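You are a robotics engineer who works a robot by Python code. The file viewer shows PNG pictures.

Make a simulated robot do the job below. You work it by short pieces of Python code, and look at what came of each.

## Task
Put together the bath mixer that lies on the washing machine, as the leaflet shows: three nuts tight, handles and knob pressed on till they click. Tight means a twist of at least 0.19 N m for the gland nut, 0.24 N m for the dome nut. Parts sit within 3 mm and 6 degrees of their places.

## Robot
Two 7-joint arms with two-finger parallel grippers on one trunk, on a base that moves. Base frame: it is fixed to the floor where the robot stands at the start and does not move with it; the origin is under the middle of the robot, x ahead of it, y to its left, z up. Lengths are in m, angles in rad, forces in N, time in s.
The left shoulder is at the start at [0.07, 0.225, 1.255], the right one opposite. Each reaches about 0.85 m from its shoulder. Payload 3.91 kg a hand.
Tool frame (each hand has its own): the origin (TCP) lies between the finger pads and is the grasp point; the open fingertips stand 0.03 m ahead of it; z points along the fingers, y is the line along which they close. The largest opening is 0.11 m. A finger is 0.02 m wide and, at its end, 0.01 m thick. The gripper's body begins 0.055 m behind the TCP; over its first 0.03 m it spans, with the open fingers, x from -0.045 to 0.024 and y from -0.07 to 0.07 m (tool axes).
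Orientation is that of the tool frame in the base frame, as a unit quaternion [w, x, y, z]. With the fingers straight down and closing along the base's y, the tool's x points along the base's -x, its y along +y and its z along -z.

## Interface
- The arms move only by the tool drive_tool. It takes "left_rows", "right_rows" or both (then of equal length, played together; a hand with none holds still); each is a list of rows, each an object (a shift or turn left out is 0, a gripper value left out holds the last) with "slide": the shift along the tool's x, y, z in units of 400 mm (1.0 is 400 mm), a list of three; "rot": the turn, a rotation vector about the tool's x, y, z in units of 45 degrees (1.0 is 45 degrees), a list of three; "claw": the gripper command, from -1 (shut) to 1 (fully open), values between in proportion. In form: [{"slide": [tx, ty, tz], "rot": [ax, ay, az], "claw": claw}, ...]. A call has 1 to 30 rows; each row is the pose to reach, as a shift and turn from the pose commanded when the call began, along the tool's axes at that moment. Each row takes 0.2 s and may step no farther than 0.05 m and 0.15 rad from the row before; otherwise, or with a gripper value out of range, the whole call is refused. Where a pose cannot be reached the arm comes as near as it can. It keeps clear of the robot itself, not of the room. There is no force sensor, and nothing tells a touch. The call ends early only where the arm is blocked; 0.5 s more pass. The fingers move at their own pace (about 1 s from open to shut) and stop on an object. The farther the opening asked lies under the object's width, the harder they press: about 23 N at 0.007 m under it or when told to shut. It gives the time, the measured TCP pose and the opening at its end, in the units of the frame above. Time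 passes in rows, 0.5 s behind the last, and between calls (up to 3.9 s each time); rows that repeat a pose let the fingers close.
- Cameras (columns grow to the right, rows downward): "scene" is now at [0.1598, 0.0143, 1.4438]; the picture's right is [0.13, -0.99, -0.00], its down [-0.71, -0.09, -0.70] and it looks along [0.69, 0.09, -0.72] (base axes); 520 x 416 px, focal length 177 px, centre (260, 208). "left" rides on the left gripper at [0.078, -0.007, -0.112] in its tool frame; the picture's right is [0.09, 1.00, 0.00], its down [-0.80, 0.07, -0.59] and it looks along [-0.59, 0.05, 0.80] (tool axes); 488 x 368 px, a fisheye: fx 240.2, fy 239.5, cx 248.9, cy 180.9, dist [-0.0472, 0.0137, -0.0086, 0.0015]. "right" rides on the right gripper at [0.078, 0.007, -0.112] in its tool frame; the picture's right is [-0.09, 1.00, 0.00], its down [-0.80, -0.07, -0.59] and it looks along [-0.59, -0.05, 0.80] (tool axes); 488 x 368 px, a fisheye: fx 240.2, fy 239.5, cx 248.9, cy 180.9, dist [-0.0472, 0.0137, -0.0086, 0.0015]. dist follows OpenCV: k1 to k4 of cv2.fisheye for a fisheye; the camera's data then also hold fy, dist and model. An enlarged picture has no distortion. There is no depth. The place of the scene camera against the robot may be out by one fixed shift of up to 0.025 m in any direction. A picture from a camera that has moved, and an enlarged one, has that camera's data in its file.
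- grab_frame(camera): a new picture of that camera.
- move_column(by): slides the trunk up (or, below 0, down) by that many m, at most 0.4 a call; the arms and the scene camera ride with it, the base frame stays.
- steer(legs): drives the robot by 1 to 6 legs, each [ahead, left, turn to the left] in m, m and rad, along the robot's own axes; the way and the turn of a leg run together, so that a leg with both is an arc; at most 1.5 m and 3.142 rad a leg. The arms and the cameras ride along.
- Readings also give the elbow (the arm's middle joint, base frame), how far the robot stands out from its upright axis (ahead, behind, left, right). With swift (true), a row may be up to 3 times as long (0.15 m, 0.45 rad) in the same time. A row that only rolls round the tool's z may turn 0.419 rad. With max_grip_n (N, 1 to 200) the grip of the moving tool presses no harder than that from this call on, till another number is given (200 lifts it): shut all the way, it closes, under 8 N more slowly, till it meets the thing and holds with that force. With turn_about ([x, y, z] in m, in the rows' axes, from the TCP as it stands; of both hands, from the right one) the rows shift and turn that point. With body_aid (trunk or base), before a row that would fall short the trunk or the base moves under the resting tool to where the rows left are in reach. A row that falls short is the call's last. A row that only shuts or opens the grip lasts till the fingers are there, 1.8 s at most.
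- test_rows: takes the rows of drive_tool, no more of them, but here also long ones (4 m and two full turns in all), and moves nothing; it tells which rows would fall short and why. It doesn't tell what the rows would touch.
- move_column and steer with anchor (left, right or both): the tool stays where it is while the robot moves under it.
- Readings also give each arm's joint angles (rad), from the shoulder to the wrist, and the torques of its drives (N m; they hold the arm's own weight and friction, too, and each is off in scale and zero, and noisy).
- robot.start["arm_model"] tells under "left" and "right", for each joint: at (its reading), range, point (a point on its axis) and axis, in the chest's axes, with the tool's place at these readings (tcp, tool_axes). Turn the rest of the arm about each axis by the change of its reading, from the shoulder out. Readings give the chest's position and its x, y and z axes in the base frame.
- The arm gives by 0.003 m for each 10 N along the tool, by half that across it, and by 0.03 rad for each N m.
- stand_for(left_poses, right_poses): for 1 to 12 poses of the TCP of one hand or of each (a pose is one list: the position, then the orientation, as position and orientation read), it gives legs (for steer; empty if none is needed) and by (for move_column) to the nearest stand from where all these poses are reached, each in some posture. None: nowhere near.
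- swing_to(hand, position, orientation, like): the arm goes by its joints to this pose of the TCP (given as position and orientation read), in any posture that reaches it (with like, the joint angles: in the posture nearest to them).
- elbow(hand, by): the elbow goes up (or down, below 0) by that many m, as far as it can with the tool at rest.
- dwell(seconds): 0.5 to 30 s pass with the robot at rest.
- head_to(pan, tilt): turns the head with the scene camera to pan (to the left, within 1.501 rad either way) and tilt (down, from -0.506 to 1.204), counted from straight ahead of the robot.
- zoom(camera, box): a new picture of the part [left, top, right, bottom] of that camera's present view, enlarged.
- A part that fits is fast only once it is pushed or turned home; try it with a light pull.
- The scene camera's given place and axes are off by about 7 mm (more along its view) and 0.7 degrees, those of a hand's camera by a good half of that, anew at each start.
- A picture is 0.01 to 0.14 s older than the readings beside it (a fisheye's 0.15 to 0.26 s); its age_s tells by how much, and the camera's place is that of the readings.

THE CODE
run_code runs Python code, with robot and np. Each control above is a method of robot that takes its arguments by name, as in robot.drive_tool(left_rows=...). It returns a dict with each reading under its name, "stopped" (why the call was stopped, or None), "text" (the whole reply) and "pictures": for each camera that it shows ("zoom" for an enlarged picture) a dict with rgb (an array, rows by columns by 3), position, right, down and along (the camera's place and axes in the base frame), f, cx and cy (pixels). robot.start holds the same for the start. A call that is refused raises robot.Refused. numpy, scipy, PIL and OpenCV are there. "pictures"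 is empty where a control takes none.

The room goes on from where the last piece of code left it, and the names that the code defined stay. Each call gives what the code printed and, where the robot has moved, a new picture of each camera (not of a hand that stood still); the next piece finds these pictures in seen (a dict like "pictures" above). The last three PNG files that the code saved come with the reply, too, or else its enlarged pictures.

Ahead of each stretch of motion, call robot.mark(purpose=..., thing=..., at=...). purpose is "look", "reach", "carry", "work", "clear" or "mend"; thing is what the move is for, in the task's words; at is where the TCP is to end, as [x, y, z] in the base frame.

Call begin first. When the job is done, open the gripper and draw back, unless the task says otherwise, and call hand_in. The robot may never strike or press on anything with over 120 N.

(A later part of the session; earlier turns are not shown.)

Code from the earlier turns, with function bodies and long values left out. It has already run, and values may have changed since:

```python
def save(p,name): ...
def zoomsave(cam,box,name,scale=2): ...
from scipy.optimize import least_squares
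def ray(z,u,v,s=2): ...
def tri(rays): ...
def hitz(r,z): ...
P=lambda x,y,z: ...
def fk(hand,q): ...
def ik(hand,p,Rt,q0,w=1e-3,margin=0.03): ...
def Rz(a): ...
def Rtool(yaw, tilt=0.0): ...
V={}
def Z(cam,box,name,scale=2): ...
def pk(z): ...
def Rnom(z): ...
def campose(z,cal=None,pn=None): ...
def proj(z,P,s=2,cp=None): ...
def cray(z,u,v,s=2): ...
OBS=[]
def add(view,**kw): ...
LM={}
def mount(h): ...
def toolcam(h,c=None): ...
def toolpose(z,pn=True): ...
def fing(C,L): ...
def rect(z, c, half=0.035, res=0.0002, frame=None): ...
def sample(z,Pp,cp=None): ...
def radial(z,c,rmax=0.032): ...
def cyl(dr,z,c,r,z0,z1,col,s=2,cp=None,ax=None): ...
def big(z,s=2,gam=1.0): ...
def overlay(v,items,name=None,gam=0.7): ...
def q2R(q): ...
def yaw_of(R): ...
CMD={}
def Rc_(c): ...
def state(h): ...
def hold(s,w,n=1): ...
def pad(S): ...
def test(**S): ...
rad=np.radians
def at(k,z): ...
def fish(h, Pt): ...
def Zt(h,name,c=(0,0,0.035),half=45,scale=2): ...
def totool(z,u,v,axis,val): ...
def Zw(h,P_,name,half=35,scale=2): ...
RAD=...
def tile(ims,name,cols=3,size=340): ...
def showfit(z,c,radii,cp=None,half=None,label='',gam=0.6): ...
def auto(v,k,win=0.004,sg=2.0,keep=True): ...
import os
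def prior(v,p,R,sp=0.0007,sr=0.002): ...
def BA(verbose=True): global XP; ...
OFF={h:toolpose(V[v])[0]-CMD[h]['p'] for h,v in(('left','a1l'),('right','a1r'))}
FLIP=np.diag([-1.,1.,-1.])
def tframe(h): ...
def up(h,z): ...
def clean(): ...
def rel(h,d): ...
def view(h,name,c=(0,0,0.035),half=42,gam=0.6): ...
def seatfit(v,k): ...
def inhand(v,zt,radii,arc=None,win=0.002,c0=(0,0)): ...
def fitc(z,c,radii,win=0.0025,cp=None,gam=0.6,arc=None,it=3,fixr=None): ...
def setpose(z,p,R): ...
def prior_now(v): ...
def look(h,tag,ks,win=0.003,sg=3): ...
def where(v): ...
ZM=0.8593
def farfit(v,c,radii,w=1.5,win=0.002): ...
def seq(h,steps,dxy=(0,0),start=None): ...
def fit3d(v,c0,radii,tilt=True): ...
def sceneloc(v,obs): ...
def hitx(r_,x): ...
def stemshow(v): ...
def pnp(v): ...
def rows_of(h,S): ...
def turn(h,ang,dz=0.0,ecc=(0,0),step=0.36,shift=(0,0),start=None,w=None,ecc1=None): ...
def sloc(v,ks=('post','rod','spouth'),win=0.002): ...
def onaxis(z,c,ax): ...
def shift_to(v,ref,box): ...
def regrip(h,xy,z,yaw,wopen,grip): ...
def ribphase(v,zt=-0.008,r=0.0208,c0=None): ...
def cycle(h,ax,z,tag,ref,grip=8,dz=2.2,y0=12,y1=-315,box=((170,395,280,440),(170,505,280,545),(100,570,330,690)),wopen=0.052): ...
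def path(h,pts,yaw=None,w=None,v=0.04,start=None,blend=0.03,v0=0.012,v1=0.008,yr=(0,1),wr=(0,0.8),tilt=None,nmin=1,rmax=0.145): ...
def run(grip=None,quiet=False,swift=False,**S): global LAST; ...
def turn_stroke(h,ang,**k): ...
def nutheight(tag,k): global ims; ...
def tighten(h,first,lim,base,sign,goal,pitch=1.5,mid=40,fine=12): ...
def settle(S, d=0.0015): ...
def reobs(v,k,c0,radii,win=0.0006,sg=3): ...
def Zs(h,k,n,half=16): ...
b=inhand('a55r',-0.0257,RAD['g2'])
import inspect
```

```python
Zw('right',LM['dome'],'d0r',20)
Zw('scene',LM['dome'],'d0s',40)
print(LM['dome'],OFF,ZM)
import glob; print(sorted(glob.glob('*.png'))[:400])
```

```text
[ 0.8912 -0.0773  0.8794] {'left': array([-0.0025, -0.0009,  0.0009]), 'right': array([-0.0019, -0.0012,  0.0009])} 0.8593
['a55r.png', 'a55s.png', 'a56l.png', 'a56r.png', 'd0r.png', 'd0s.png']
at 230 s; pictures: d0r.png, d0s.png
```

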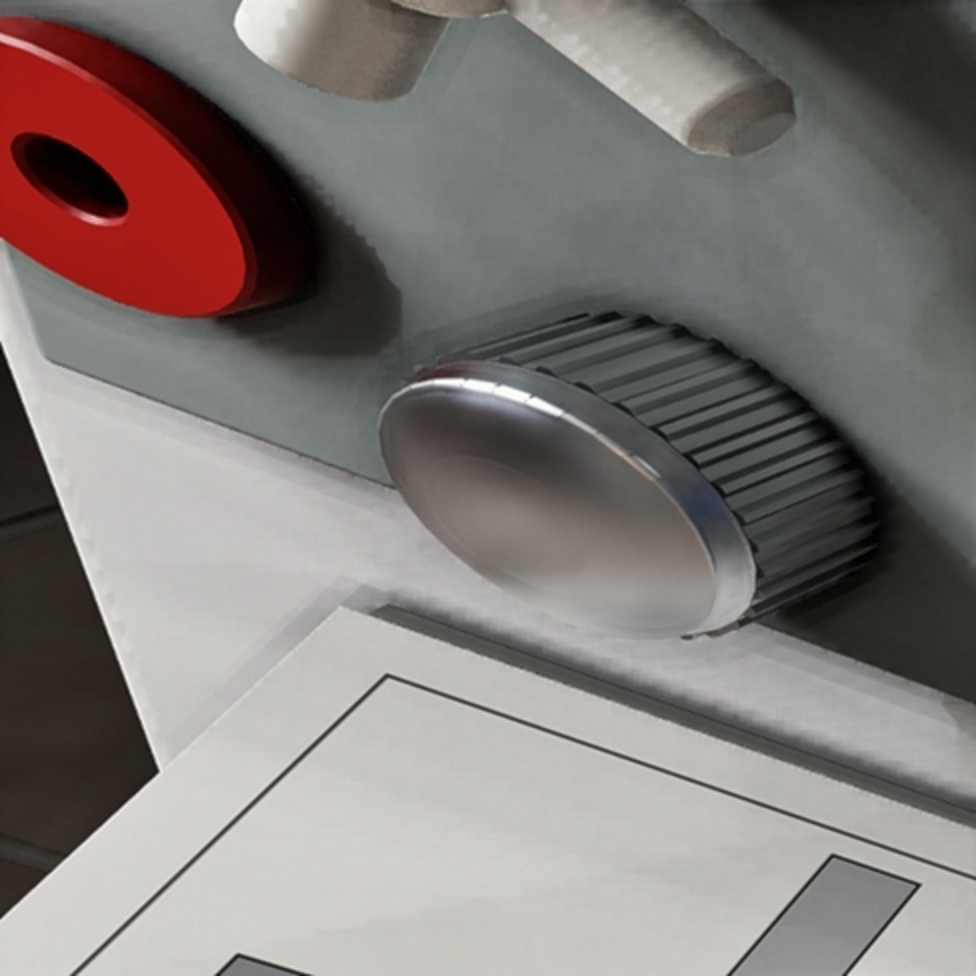

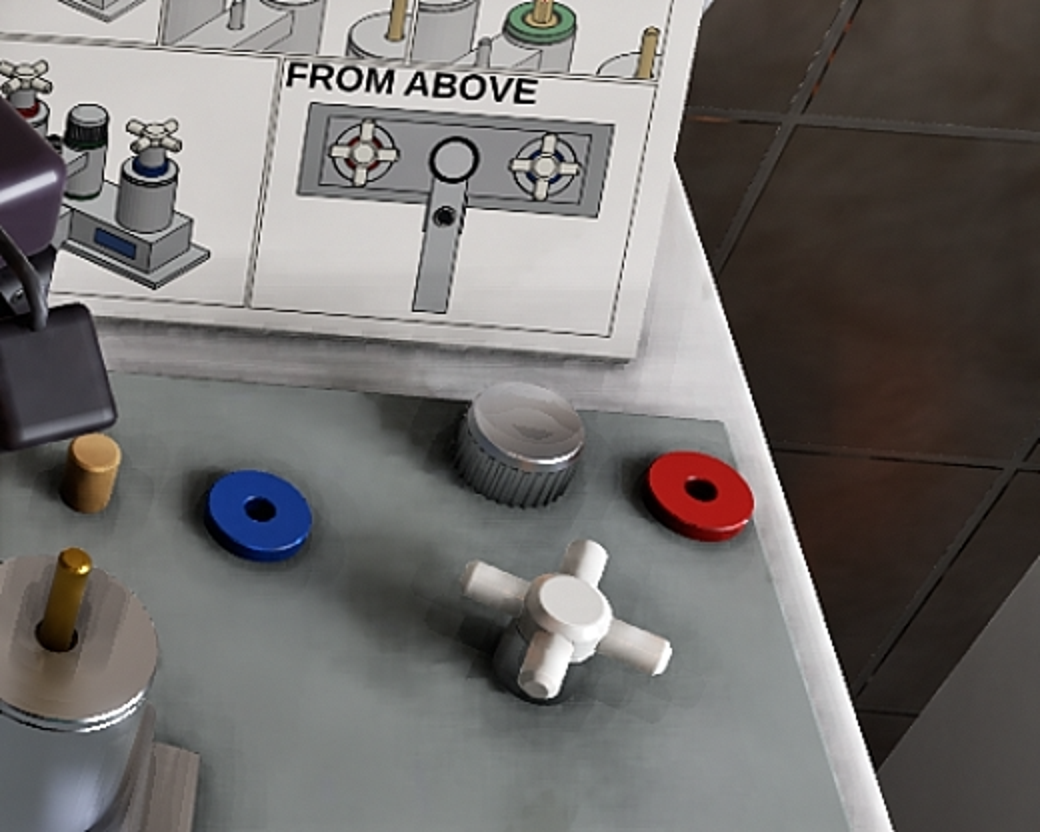

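```python
os.remove('d0r.png'); os.remove('d0s.png')
tgt=np.array([LM['dome'][0],LM['dome'][1],0.927])-OFF['right']
S=hold(state('right'),0.048)
p0=CMD['right']['p']
S2=path('right',[[p0[0],p0[1],1.045],[0.80,0.03,1.03],[tgt[0],tgt[1],0.985],tgt],yaw=rad(105),w=0.054,start=S[-1],yr=(0.2,0.9),wr=(0.25,0.8))
S=settle(S+S2); print(len(S))
print(test(right=S))
```

```text
15
every row is in reach
{'stopped': None, 'text': 'every row is in reach', 'every row is in reach': '', 'pictures': {}}
at 230 s; pictures: scene
```

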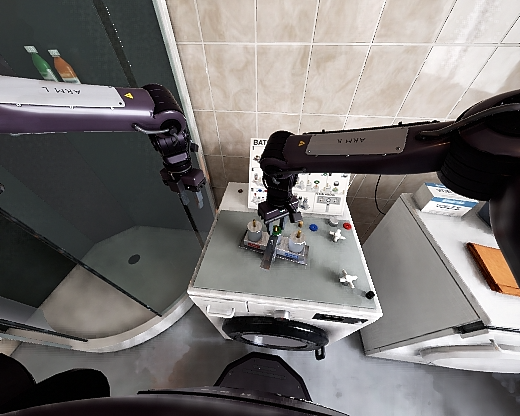

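```python
robot.mark(purpose='clear',thing='second green ring',at=list(S[3][:3]))
print(np.round(np.array(S)[:,:5],3))
robot.mark(purpose='reach',thing='dome nut',at=list(tgt))
r=run(right=S)
view('right','a57r',(0,0,0.045),45); prior_now('a57r')
ims=look('right','a57r',['discR','discB','h2'])
pnp('a57r')
Zw('right',LM['dome'],'a57d',35)
```

```text
[[ 0.712  0.13   0.988  0.785  0.048]
 [ 0.712  0.13   0.999  0.785  0.048]
 [ 0.712  0.13   1.024  0.785  0.048]
 [ 0.73   0.109  1.042  0.811  0.048]
 [ 0.755  0.081  1.038  0.899  0.049]
 [ 0.779  0.054  1.034  1.014  0.049]
 [ 0.803  0.026  1.027  1.146  0.05 ]
 [ 0.827 -0.     1.017  1.287  0.051]
 [ 0.85  -0.027  1.006  1.43   0.052]
 [ 0.873 -0.053  0.995  1.566  0.053]
 [ 0.891 -0.073  0.974  1.687  0.054]
 [ 0.893 -0.076  0.95   1.784  0.054]
 [ 0.893 -0.076  0.934  1.833  0.054]
 [ 0.893 -0.076  0.928  1.833  0.054]
 [ 0.893 -0.076  0.926  1.833  0.054]]
right t 233.8 n 15 cmd [ 0.8931 -0.0761  0.9261] yaw 105.0 dp [-1.8 -1.5  1.9] dr [-6.   2.1 -0.8] w 0.0528 
   q [1.66, 0.185, -2.288, 0.679, -1.155, 0.583, 0.496] tau [22.85, 1.36, 4.19, -4.59, -0.02, -0.25, 0.11] chest z 1.255
a57r_discR discR d [-1.45  0.1   0.  ] dia [ 9.47 31.6 ] err 0.09
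a57r_discB discB d [-1.27  1.01  0.  ] dia [ 8.91 32.15] err 0.04
a57r_h2 h2 d [-1.35  0.44  0.  ] dia [18.] err 0.06
  pnp [-1.4  0.5  0.2 -0.4  0.3 -0.3] sd [0.35 0.3  0.36 1.7  1.75 1.39]
a57r tcp [ 0.8924 -0.0774  0.927 ] z axis [-0.0004 -0.0037 -1.    ] yaw 105.07 off [-0.73 -1.34  0.92]
at 234 s; pictures: scene, right, a57r.png, a57d.png
```

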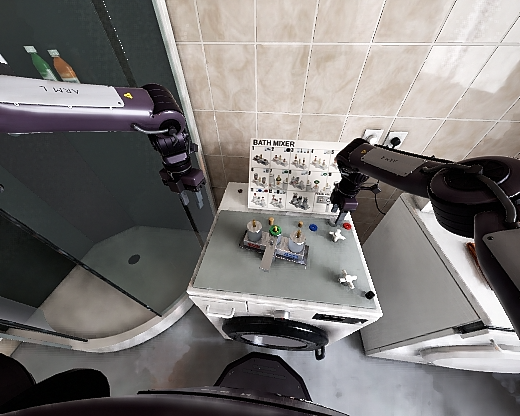

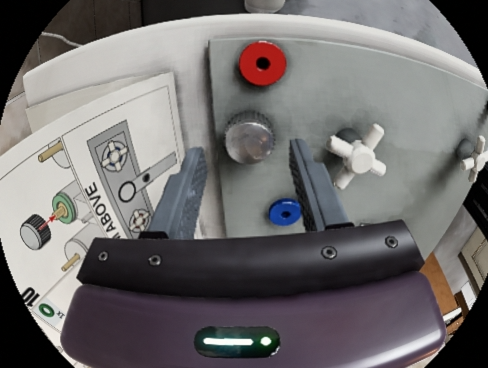

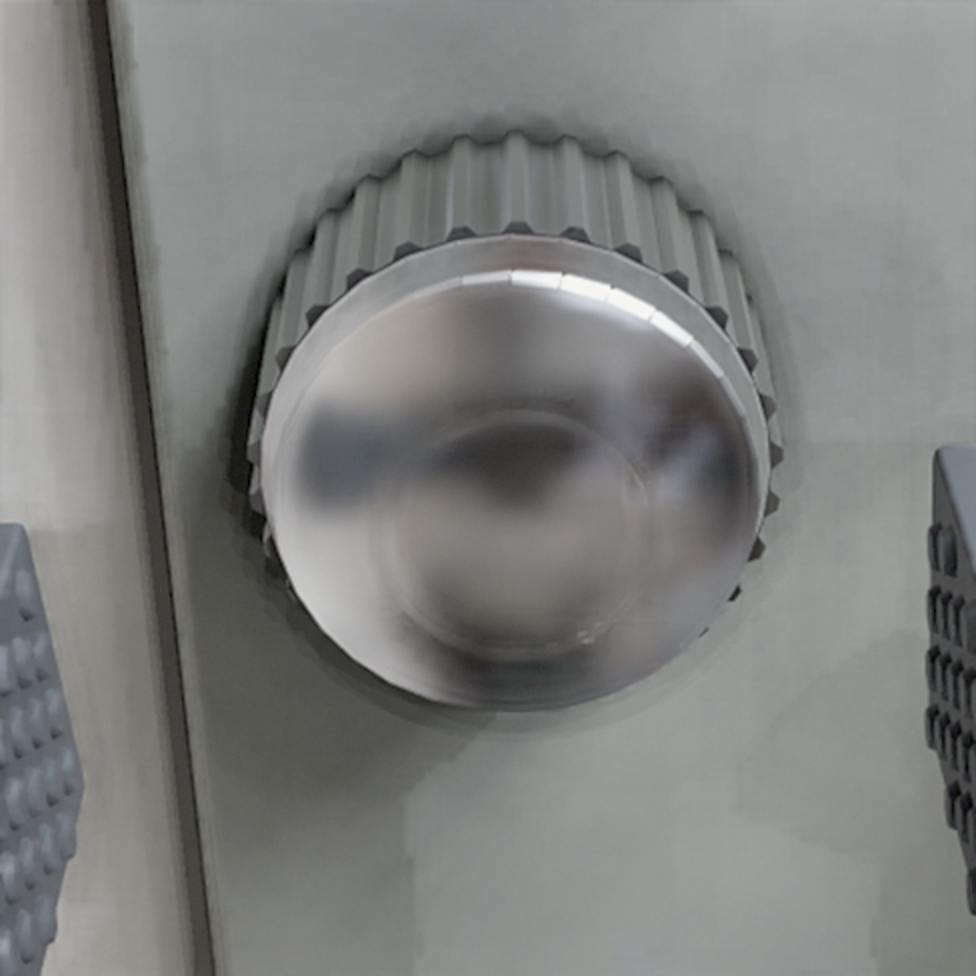

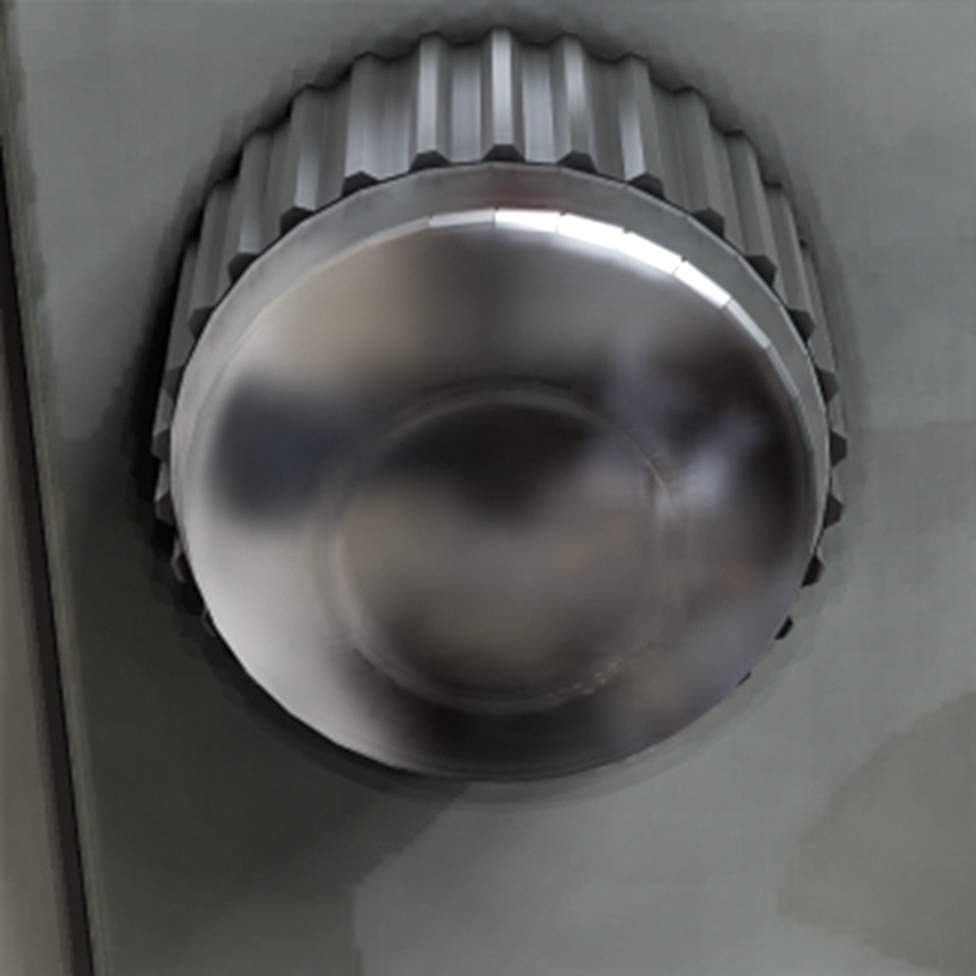

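```python
bot=[(500,27),(432,33),(570,35),(367,52),(637,54),(302,88),(695,90),(248,133),(742,132),(208,185),(782,184)]
top=[(502,146),(430,152),(576,153),(357,174),(648,176),(293,210),(713,212),(238,256),(768,258),(196,312),(810,314),(167,374),(836,376),(154,438),(847,440),(156,505),(842,506),(173,567),(822,568),(789,627)]
def hz(v,px,z):
    o,d=cray(V[v],*px); return o+d*(z-o[2])/d[2]
def f(x):
    return [np.linalg.norm(hz('a57d',p,ZM)[:2]-x[:2])-x[2] for p in bot]+[np.linalg.norm(hz('a57d',p,x[3])[:2]-x[:2])-x[2] for p in top]
s=least_squares(f,[0.891,-0.077,0.018,0.877],x_scale=1e-3); print(s.x*1e3,np.round(s.fun*1e3,2))
print([round(np.degrees(np.arctan2(*(hz('a57d',p,s.x[3])[:2]-s.x[:2])[::-1])),1) for p in top])
print(toolpose(V['a57d']))
```

```text
[890.5119 -77.2417  18.376  876.2703] [-0.06 -0.03 -0.08 -0.    0.06 -0.   -0.06  0.14 -0.06  0.27  0.04 -0.01  0.02  0.01 -0.01 -0.03 -0.09 -0.03 -0.07  0.06 -0.1   0.11 -0.06  0.09 -0.03  0.07
  0.    0.01  0.02 -0.09 -0.09]
[np.float64(-80.3), np.float64(-69.1), np.float64(-91.9), np.float64(-57.2), np.float64(-103.8), np.float64(-45.4), np.float64(-115.8), np.float64(-33.5), np.float64(-127.7), np.float64(-21.6), np.float64(-139.6), np.float64(-9.5), np.float64(-151.4), np.float64(2.3), np.float64(-163.1), np.float64(14.6), np.float64(-175.2), np.float64(26.5), np.float64(172.8), np.float64(160.3)]
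(array([ 0.8924, -0.0774,  0.927 ]), array([[ 0.2601, -0.9656, -0.0004],
       [-0.9656, -0.2601, -0.0037],
       [ 0.0035,  0.0014, -1.    ]]))
at 234 s; pictures: none, as the robot has not moved
```

```python
LM['dome']=np.array([s.x[0],s.x[1],s.x[3]])
d=(LM['dome'][:2]-toolpose(V['a57d'])[0][:2])*1e3; print(d)
dz=(0.927-0.8925)*1e3
robot.mark(purpose='reach',thing='dome nut',at=list(rel('right',[d[0],d[1],-dz])))
S=path('right',[rel('right',[d[0],d[1],-10]),rel('right',[d[0],d[1],-dz])],w=0.048,v=0.02,v0=0.008,v1=0.004)
S+=hold(S[-1],0.0,2)
r=run(grip=14,right=S)
view('right','a58r',(0,0,0.02),50)
```

```text
[-1.9051  0.1744]
right t 237.3 n 7 cmd [ 0.8912 -0.0759  0.8916] yaw 105.0 dp [-2.6 -0.9  0.9] dr [-2.3  6.8  2. ] w 0.034 
   q [1.581, 0.161, -2.297, 0.614, -1.108, 0.578, 0.496] tau [21.46, -0.01, 3.61, -4.66, 0.21, -0.14, 0.09] chest z 1.255
at 237 s; pictures: scene, right, a58r.png
```

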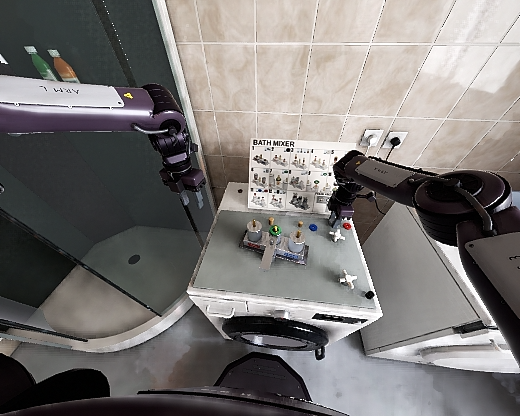

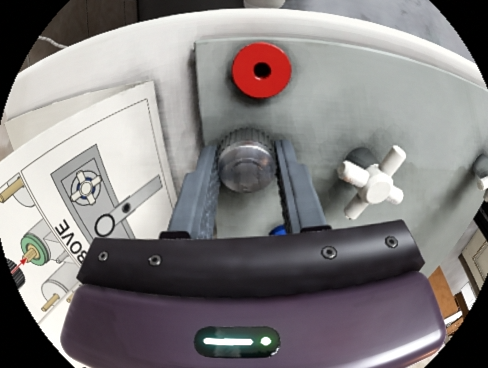

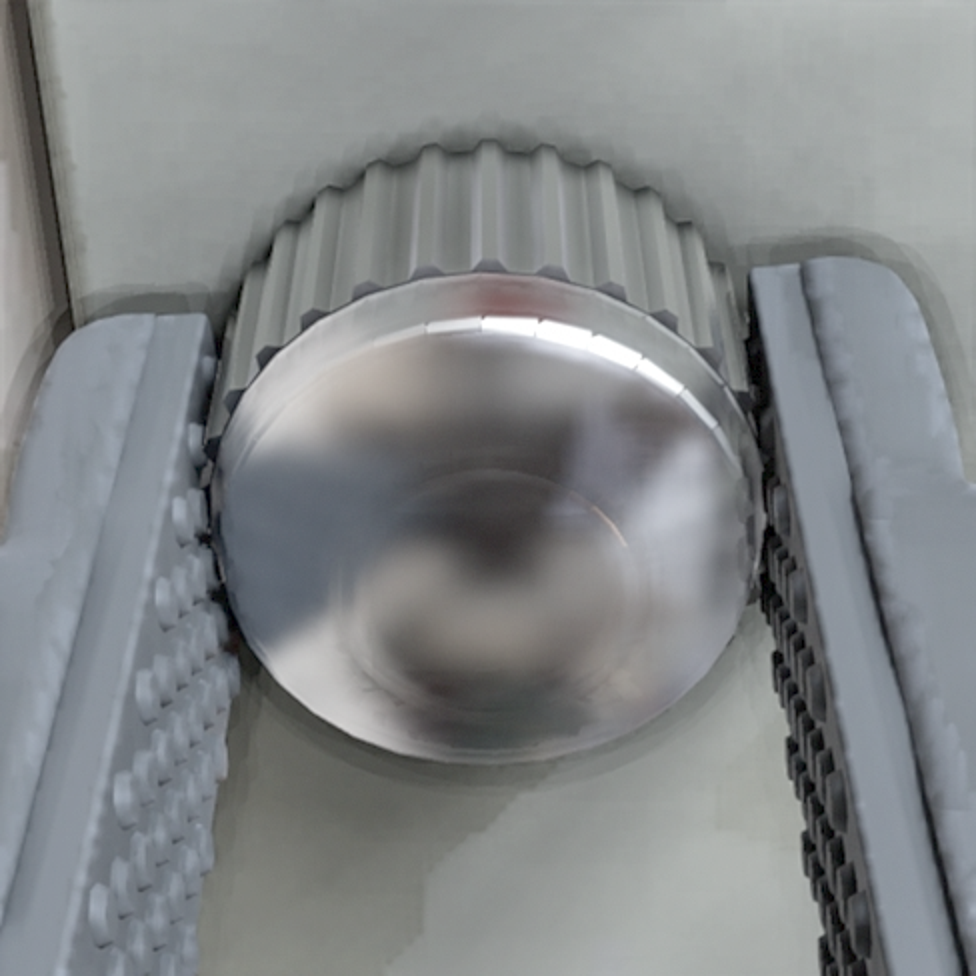

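```python
def hzt(v,px,z):
    z_=V[v]; o,R=tframe(z_['cam']); d=R@np.array([((px[0]+.5)/2-z_['cx'])/z_['f'],((px[1]+.5)/2-z_['cy'])/z_['f'],1]); return o+d*(z-o[2])/d[2]
def ribfit(v,bot,top,z0=-0.033,H=0.017,Rr=0.01838):
    def f(x): return [np.linalg.norm(hzt(v,p,x[2])[:2]-x[:2])-Rr for p in bot]+[np.linalg.norm(hzt(v,p,x[2]+H)[:2]-x[:2])-Rr for p in top]
    s=least_squares(f,[0,0,z0],x_scale=1e-3); print('in hand (bottom centre)',s.x*1e3,np.round(s.fun*1e3,2))
    def g(x): return [np.linalg.norm(hzt(v,p,z0)[:2]-x[:2])-Rr for p in bot]+[np.linalg.norm(hzt(v,p,z0+H)[:2]-x[:2])-Rr for p in top]
    s2=least_squares(g,[0,0],x_scale=1e-3); print('fixed z',s2.x*1e3,np.round(s2.fun*1e3,2)); return s.x
ribfit('a58r',[(489,140),(431,144),(546,145),(377,161),(602,161),(326,187),(653,187),(284,222),(696,222),(252,264),(727,264)],[(490,259),(424,266),(553,267),(362,283),(615,285),(306,313),(672,313),(260,352),(718,351),(226,398),(752,396)],z0=-0.0332)
p0=CMD['right']['p']
tgt=np.array([LM['post'][0],LM['post'][1],0.9788+0.006+0.0332])-OFF['right']
S=settle(path('right',[[p0[0],p0[1],0.985],[0.80,0.03,1.05],[tgt[0],tgt[1],1.05],tgt],yaw=rad(340),yr=(0.15,0.92),rmax=0.38,v=0.04))
print(np.round(np.array(S)[:,:5],3)); test(right=S)
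```

```text
in hand (bottom centre) [ -0.6474   0.1327 -32.8647] [-0.11 -0.   -0.09 -0.06 -0.06  0.01  0.01  0.03  0.07  0.03  0.01  0.08  0.02 -0.05  0.08 -0.05  0.05  0.05  0.02  0.06 -0.02  0.03]
fixed z [-0.4984  0.1178] [-0.11  0.   -0.09 -0.06 -0.05  0.01  0.02  0.04  0.08  0.05  0.04  0.06  0.   -0.07  0.07 -0.07  0.04  0.04  0.02  0.06 -0.    0.04]
[[ 0.891 -0.076  0.901  1.833  0.   ]
 [ 0.891 -0.076  0.92   1.833  0.   ]
 [ 0.891 -0.076  0.95   1.989  0.   ]
 [ 0.887 -0.071  0.979  2.279  0.   ]
 [ 0.872 -0.054  0.998  2.6    0.   ]
 [ 0.855 -0.034  1.011  2.943  0.   ]
 [ 0.837 -0.013  1.024  3.303  0.   ]
 [ 0.819  0.008  1.036  3.674  0.   ]
 [ 0.801  0.029  1.046  4.048  0.   ]
 [ 0.781  0.051  1.05   4.419  0.   ]
 [ 0.761  0.074  1.05   4.781  0.   ]
 [ 0.741  0.097  1.05   5.127  0.   ]
 [ 0.723  0.117  1.048  5.45   0.   ]
 [ 0.713  0.129  1.036  5.744  0.   ]
 [ 0.711  0.131  1.023  5.934  0.   ]
 [ 0.711  0.131  1.019  5.934  0.   ]
 [ 0.711  0.131  1.017  5.934  0.   ]]
every row is in reach
at 237 s; pictures: scene
```

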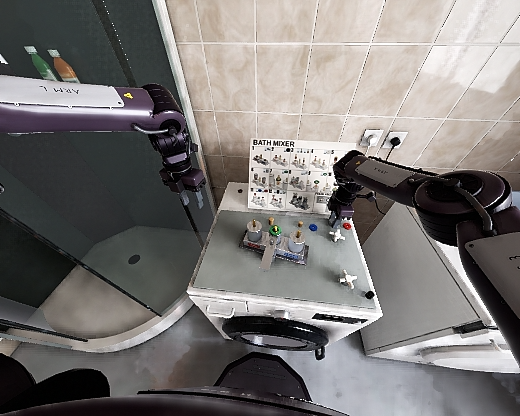

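```python
robot.mark(purpose='carry',thing='dome nut',at=list(tgt))
r=run(swift=True,right=S)
view('right','a59r',(0,0,0.03),50); prior_now('a59r')
Zw('left',LM['post']+[0,0,0.0],'a59l',25)
Zw('scene',LM['post'],'a59s',30)
```

```text
right t 241.7 n 17 cmd [0.7112 0.1308 1.0171] yaw 340.0 dp [-2.4 -0.9  1.4] dr [ 0.3  2.  -0.6] w 0.034 
   q [2.187, -0.058, -2.351, 1.496, -0.785, 0.665, -2.615] tau [17.48, 4.76, 4.77, -6.14, 0.01, -0.14, 0.1] chest z 1.2533
at 242 s; pictures: scene, right, a59r.png, a59l.png, a59s.png
```

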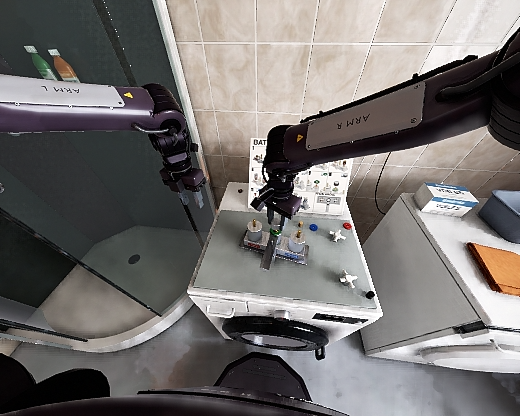

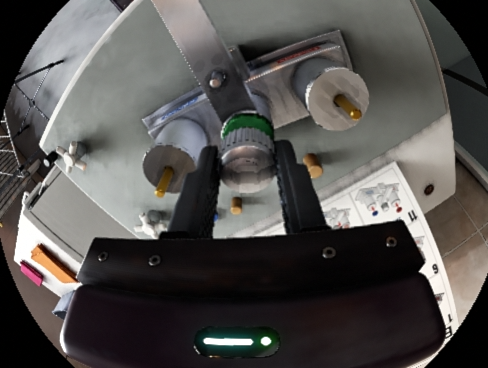

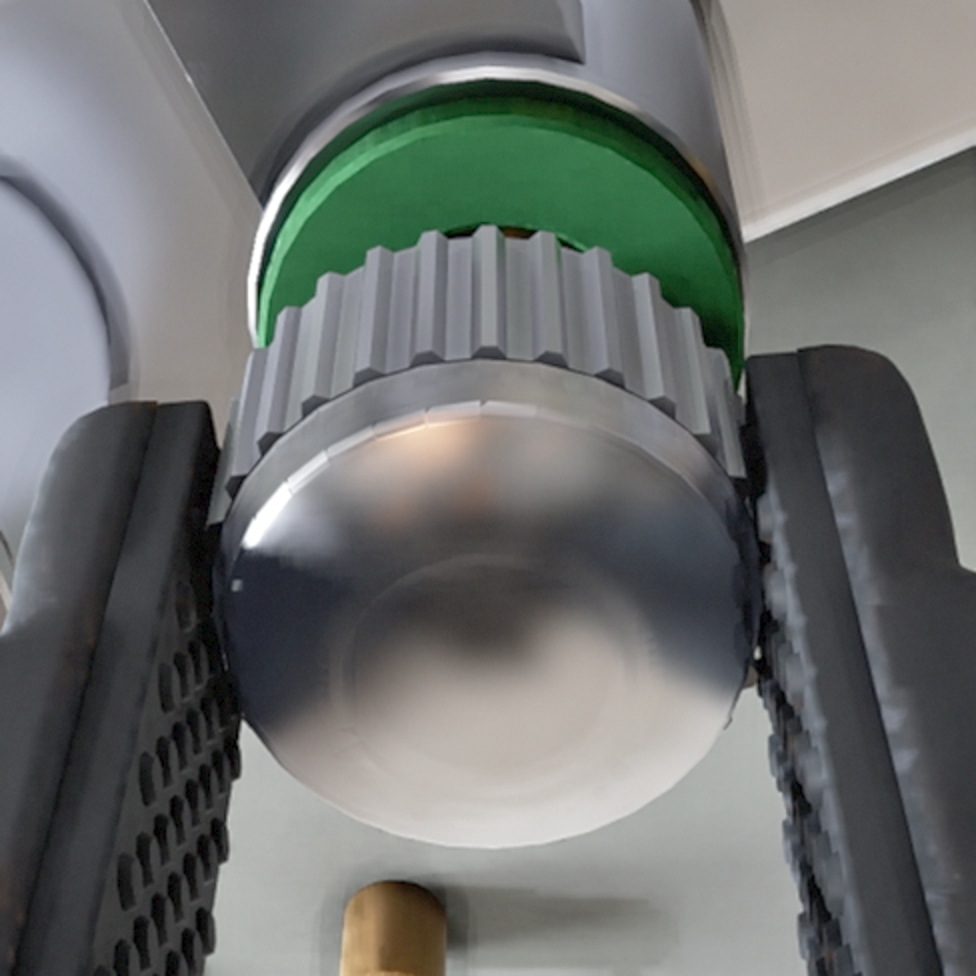

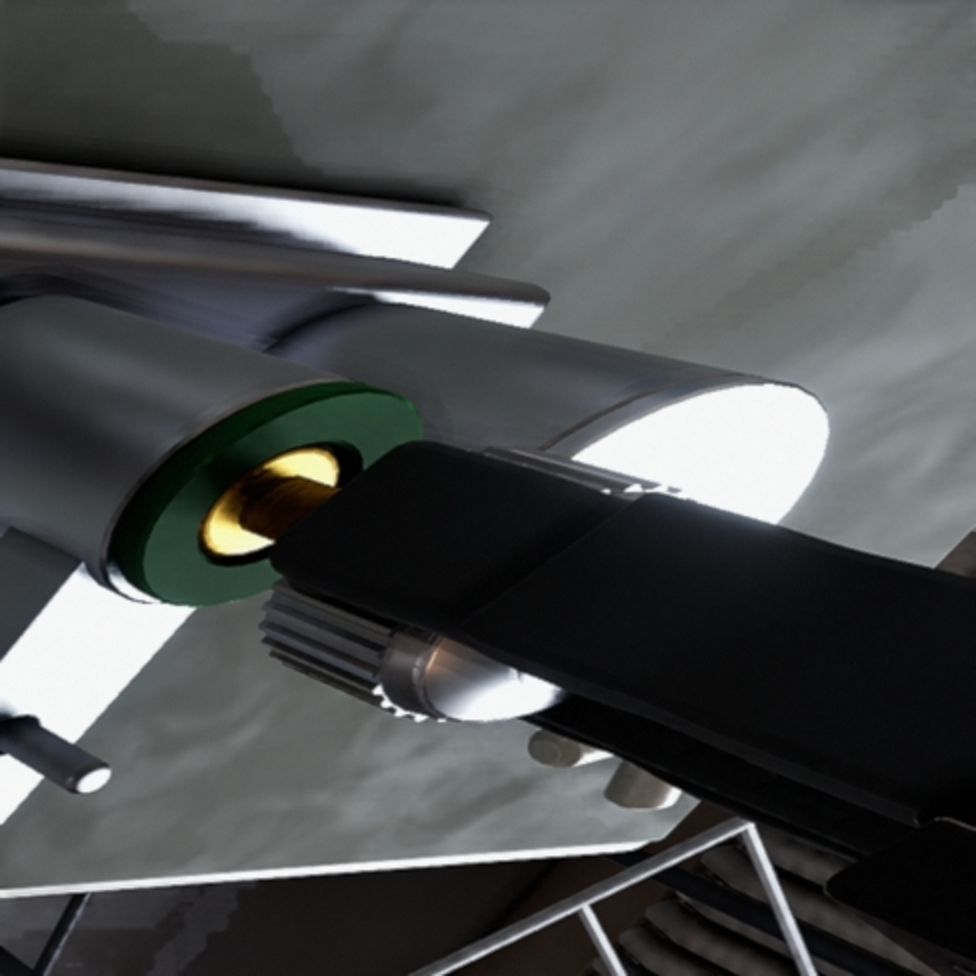

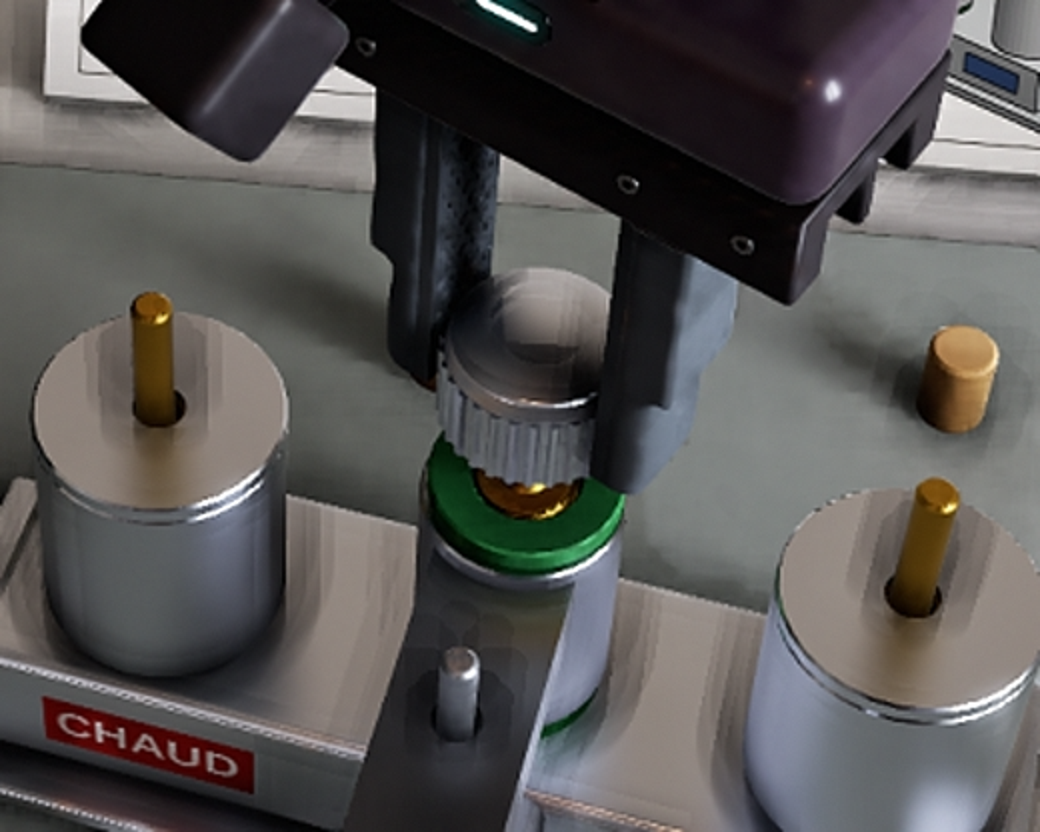

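```python
for n in ['a55r','a55s','a56l','a56r','a57r','a57d','a58r','a59l','a59s','a59r']:
    if os.path.exists(n+'.png'): os.remove(n+'.png')
for k in ['stH','stC','rod']:
    Zs('right',k,'a59'+k,16)
ims=[auto('a59'+k,k,win=0.002,sg=3) for k in ['stH','stC','rod']]
p,R=pnp('a59r')
x=ribfit('a59r',[(487,224),(431,231),(543,231),(377,248),(599,247),(326,275),(650,273),(284,308),(692,307),(253,348),(724,347)],[(488,346),(424,352),(551,352),(363,370),(613,370),(307,399),(669,399),(261,437),(716,436),(227,482),(750,481)],z0=-0.0332)
b=p+R@FLIP@np.array([-0.0005,0.0001,-0.0332]); print(b,(b-LM['post'])*1e3)
c,rr,e=fitc(V['a59r'],[0.7093,0.1296,0.9635],[0.0183],arc=(rad(85),rad(235)),win=0.002); print(c,e); ims.append(showfit(V['a59r'],c,rr))
tile(ims,'t59',cols=2,size=480)
```

```text
a59stH stH d [0.73 1.65 0.  ] dia [6.87] err 0.11
a59stC stC d [ 1.56 -0.07  0.  ] dia [5.65] err 0.06
a59rod rod d [0.98 1.12 0.  ] dia [6.85] err 0.03
  pnp [ 0.1  2.   1.5 -1.1 -2.1 -0.9] sd [0.27 0.3  0.24 1.66 1.76 1.27]
a59r tcp [0.7085 0.1284 1.0171] z axis [-0.0024  0.0024 -1.    ] yaw -20.12 off [-2.65 -2.45 -0.02]
in hand (bottom centre) [ -1.1007   0.1814 -32.0942] [ 0.07 -0.02 -0.07 -0.09 -0.07 -0.08 -0.03  0.05  0.01  0.06  0.04  0.04  0.03  0.02  0.01 -0.    0.02 -0.01  0.02  0.07 -0.01  0.02]
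fixed z [-0.6101  0.1323] [ 0.08 -0.02 -0.06 -0.07 -0.05 -0.05  0.    0.1   0.06  0.14  0.11 -0.03 -0.03 -0.05 -0.04 -0.05 -0.01 -0.03  0.03  0.08  0.04  0.07]
[0.708  0.1287 0.9839] [-1.2602 -0.9032  5.032 ]
[0.7094 0.129  0.9635] 4.28177299741715e-05
at 242 s; pictures: t59.png
```

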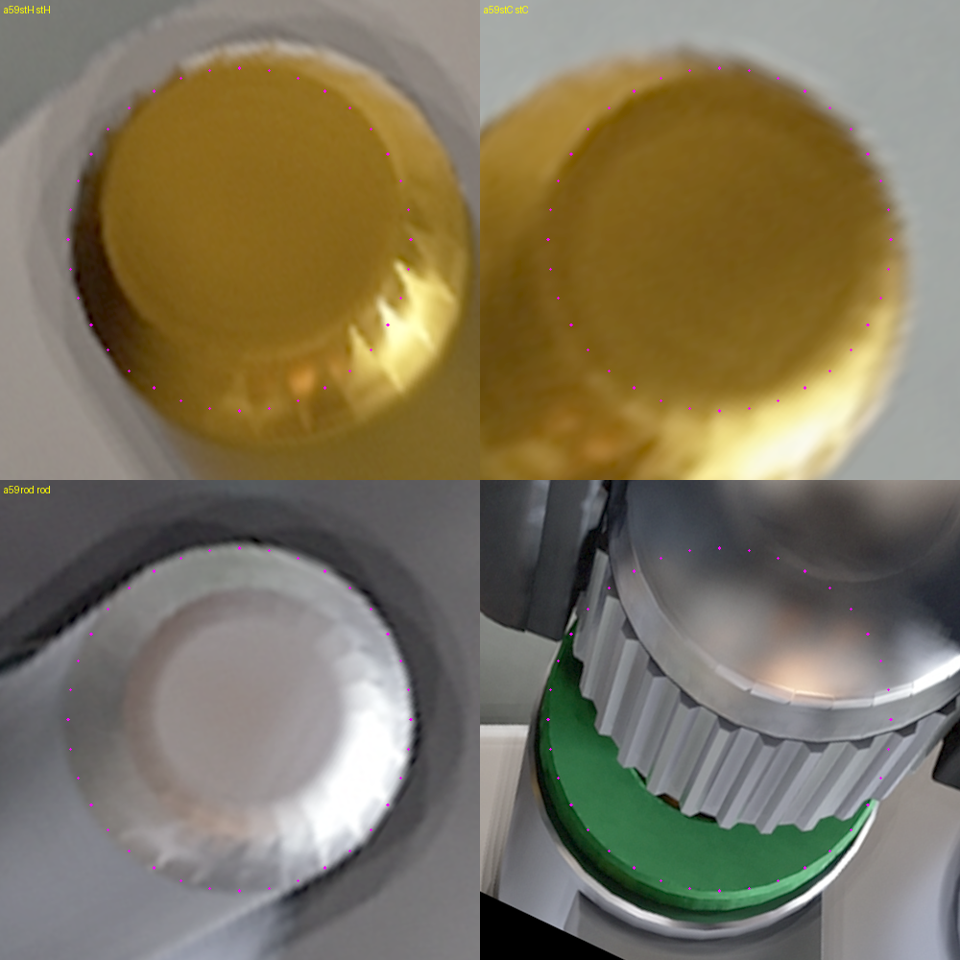

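```python
def nudge(v,k,px,py,r,size=480):
    # move the kept observation to tile pixel (px,py) of a showfit tile made with radius r
    i=[j for j,o in enumerate(OBS) if o[0]==v and o[1]==k][0]; o=OBS[i]
    c=hz(v,(o[2],o[3]),LM[k][2]); s_=2*1.4*r/size
    c=c+np.array([-(py-size/2)*s_,-(px-size/2)*s_,0]); uv=proj(V[v],c); OBS[i]=(v,k,uv[0],uv[1],o[4])
nudge('a59stH','stH',252,200,0.00343); nudge('a59rod','rod',250,222,0.00343)
p,R=pnp('a59r')
b=p+R@FLIP@np.array([-0.0006,0.0001,-0.0332]); print(b,(b-LM['post'])*1e3)
c,rr,e=fitc(V['a59r'],[0.7093,0.1296,0.9635],[0.0183],arc=(rad(85),rad(235)),win=0.002); print(c,e)
c,rr,e=fitc(V['a59r'],[0.7093,0.1296,0.958],[0.0199],arc=(rad(85),rad(235)),win=0.002); print(c,e)
```

```text
  pnp [-0.3  0.6  1.4 -0.1 -1.3 -0.9] sd [0.26 0.27 0.22 1.49 1.75 1.1 ]
a59r tcp [0.7081 0.1287 1.0171] z axis [-0.0024  0.0007 -1.    ] yaw -19.99 off [-3.06 -2.15  0.02]
[0.7075 0.129  0.9839] [-1.7656 -0.6238  5.0759]
[0.709  0.1293 0.9635] 3.9422009775730386e-05
[0.7092 0.1294 0.958 ] 0.00012454669379233902
at 242 s; pictures: none, as the robot has not moved
```

```python
robot.mark(purpose='carry',thing='dome nut',at=list(rel('right',[1.6,0.5,-8.5])))
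r=run(right=seq('right',[1.5,4,6.5,8.5],(1.6,0.5)))
view('right','a60r',(0,0,0.03),50); prior_now('a60r')
Zw('left',LM['post']+[0,0,0.0],'a60l',25)
```

```text
right t 242.6 n 4 cmd [0.7128 0.1313 1.0086] yaw 340.0 dp [-2.1 -0.8  3.6] dr [ 0.   0.  -0.6] w 0.034 
   q [2.171, -0.065, -2.358, 1.485, -0.78, 0.656, -2.616] tau [15.12, 3.77, 4.24, -5.13, 0.2, -0.08, 0.07] chest z 1.2534
at 243 s; pictures: scene, right, a60r.png, a60l.png
```

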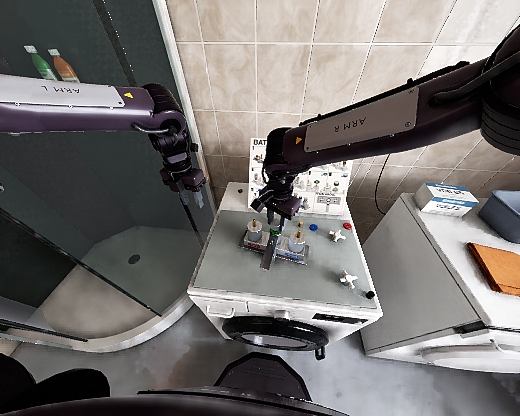

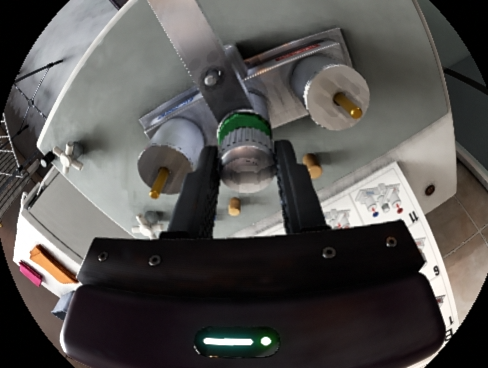

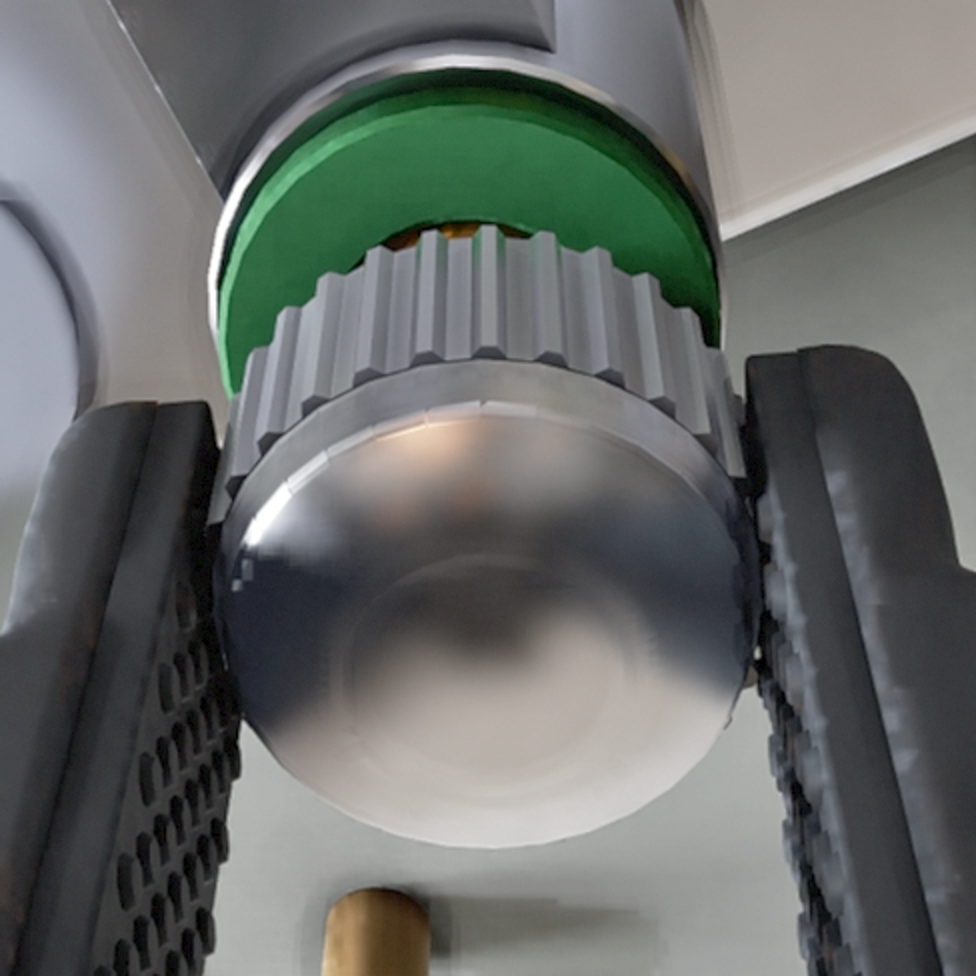

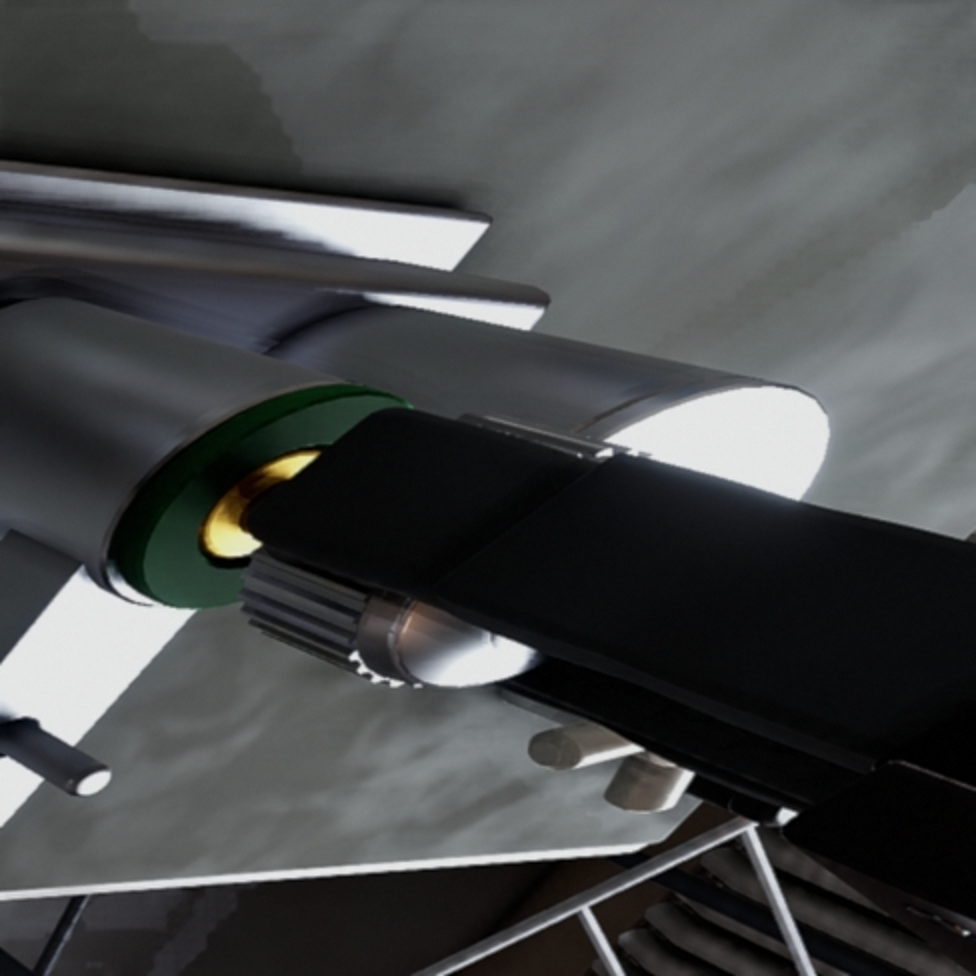

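```python
for n in ['a60r','a60l','t59']:
    if os.path.exists(n+'.png'): os.remove(n+'.png')
for k in ['stH','stC','rod']:
    Zs('right',k,'a60'+k,16)
def autof(v,k,win=0.004,sg=3,r=None):
    z=V[v]; r=r or RAD[k][0]; c,rr,e=fitc(z,LM[k],[r],win,fixr=True); uv=proj(z,c)
    print(v,k,'d',np.round((c-LM[k])*1e3,2),'err',round(e*1e3,2))
    OBS[:]=[o for o in OBS if not(o[0]==v and o[1]==k)]; OBS.append((v,k,uv[0],uv[1],sg))
    return showfit(z,c,rr,label=v+' '+k,half=0.007)
ims=[autof('a60stH','stH',r=0.003),autof('a60stC','stC',r=0.003),autof('a60rod','rod',r=0.0023)]
p,R=pnp('a60r')
b=p+R@FLIP@np.array([-0.0006,0.0001,-0.0332]); print(b,(b-LM['post'])*1e3)
c,rr,e=fitc(V['a60r'],[0.7093,0.1296,0.9635],[0.0183],arc=(rad(85),rad(235)),win=0.003); print(c,e); ims.append(showfit(V['a60r'],c,rr))
tile(ims,'t60',cols=2,size=480)
```

```text
a60stH stH d [-1.75  0.03  0.  ] err 0.11
a60stC stC d [-1.52  2.1   0.  ] err 0.13
a60rod rod d [-1.26  0.16  0.  ] err 0.16
  pnp [-0.7 -0.2 -2.1  1.1  4.  -0.1] sd [0.26 0.32 0.26 1.68 1.77 1.21]
a60r tcp [0.7117 0.1299 1.012 ] z axis [ 0.0018 -0.002  -1.    ] yaw -20.19 off [-1.1  -1.4   3.39]
[0.7112 0.1301 0.9788] [ 1.9326  0.5396 -0.0639]
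[0.706  0.1308 0.9635] 3.7249155674489916e-05
at 243 s; pictures: t60.png
```

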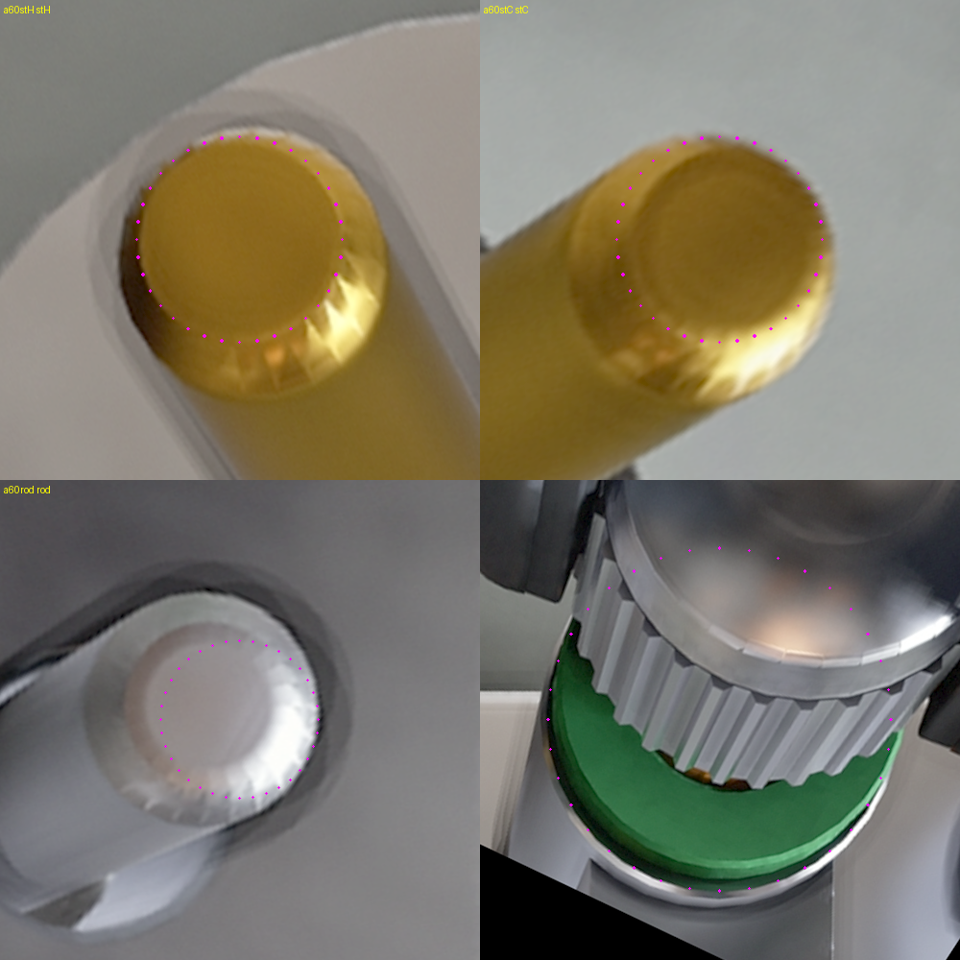

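```python
nudge('a60rod','rod',207,217,0.005); nudge('a60stC','stC',250,236,0.005)
p,R=pnp('a60r')
b=p+R@FLIP@np.array([-0.0006,0.0001,-0.0332]); print(b,(b-LM['post'])*1e3)
c,rr,e=fitc(V['a60r'],[0.7093,0.1296,0.9635],[0.0183],arc=(rad(85),rad(235)),win=0.001); print(c,e)
c,rr,e=fitc(V['a60r'],[0.7093,0.1296,0.958],[0.0199],arc=(rad(85),rad(235)),win=0.001); print(c,e)
```

```text
pnp [ 0.4  1.4  1.3 -0.  -2.2 -0.8] sd [0.25 0.28 0.22 1.55 1.73 1.16]
a60r tcp [0.7113 0.1296 1.0123] z axis [ 0.0002  0.0013 -1.    ] yaw -20.05 off [-1.42 -1.68  3.66]
[0.7108 0.13   0.9791] [1.5592 0.3637 0.2075]
[0.709  0.1292 0.9635] 4.322841748497224e-05
[0.7092 0.1294 0.958 ] 0.00012406199529822423
at 243 s; pictures: none, as the robot has not moved
```

```python
robot.mark(purpose='mend',thing='dome nut',at=list(rel('right',[-1.5,-0.4,-1])))
S=seq('right',[-3.2],(-0.4,-0.1))+seq('right',[-3.2,-1.5,0,1.0],(-1.5,-0.4))
r=run(right=S)
view('right','a61r',(0,0,0.03),50); prior_now('a61r')
Zw('left',LM['post']+[0,0,0.0],'a61l',25)
```

```text
right t 243.8 n 5 cmd [0.7113 0.1309 1.0076] yaw 340.0 dp [-2.9 -1.9  2. ] dr [ 0.7  3.9 -0.6] w 0.034 
   q [2.168, -0.063, -2.358, 1.491, -0.778, 0.651, -2.613] tau [17.93, 4.98, 5.06, -5.68, 0.06, -0.23, 0.12] chest z 1.2533
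at 244 s; pictures: scene, right, a61r.png, a61l.png
```

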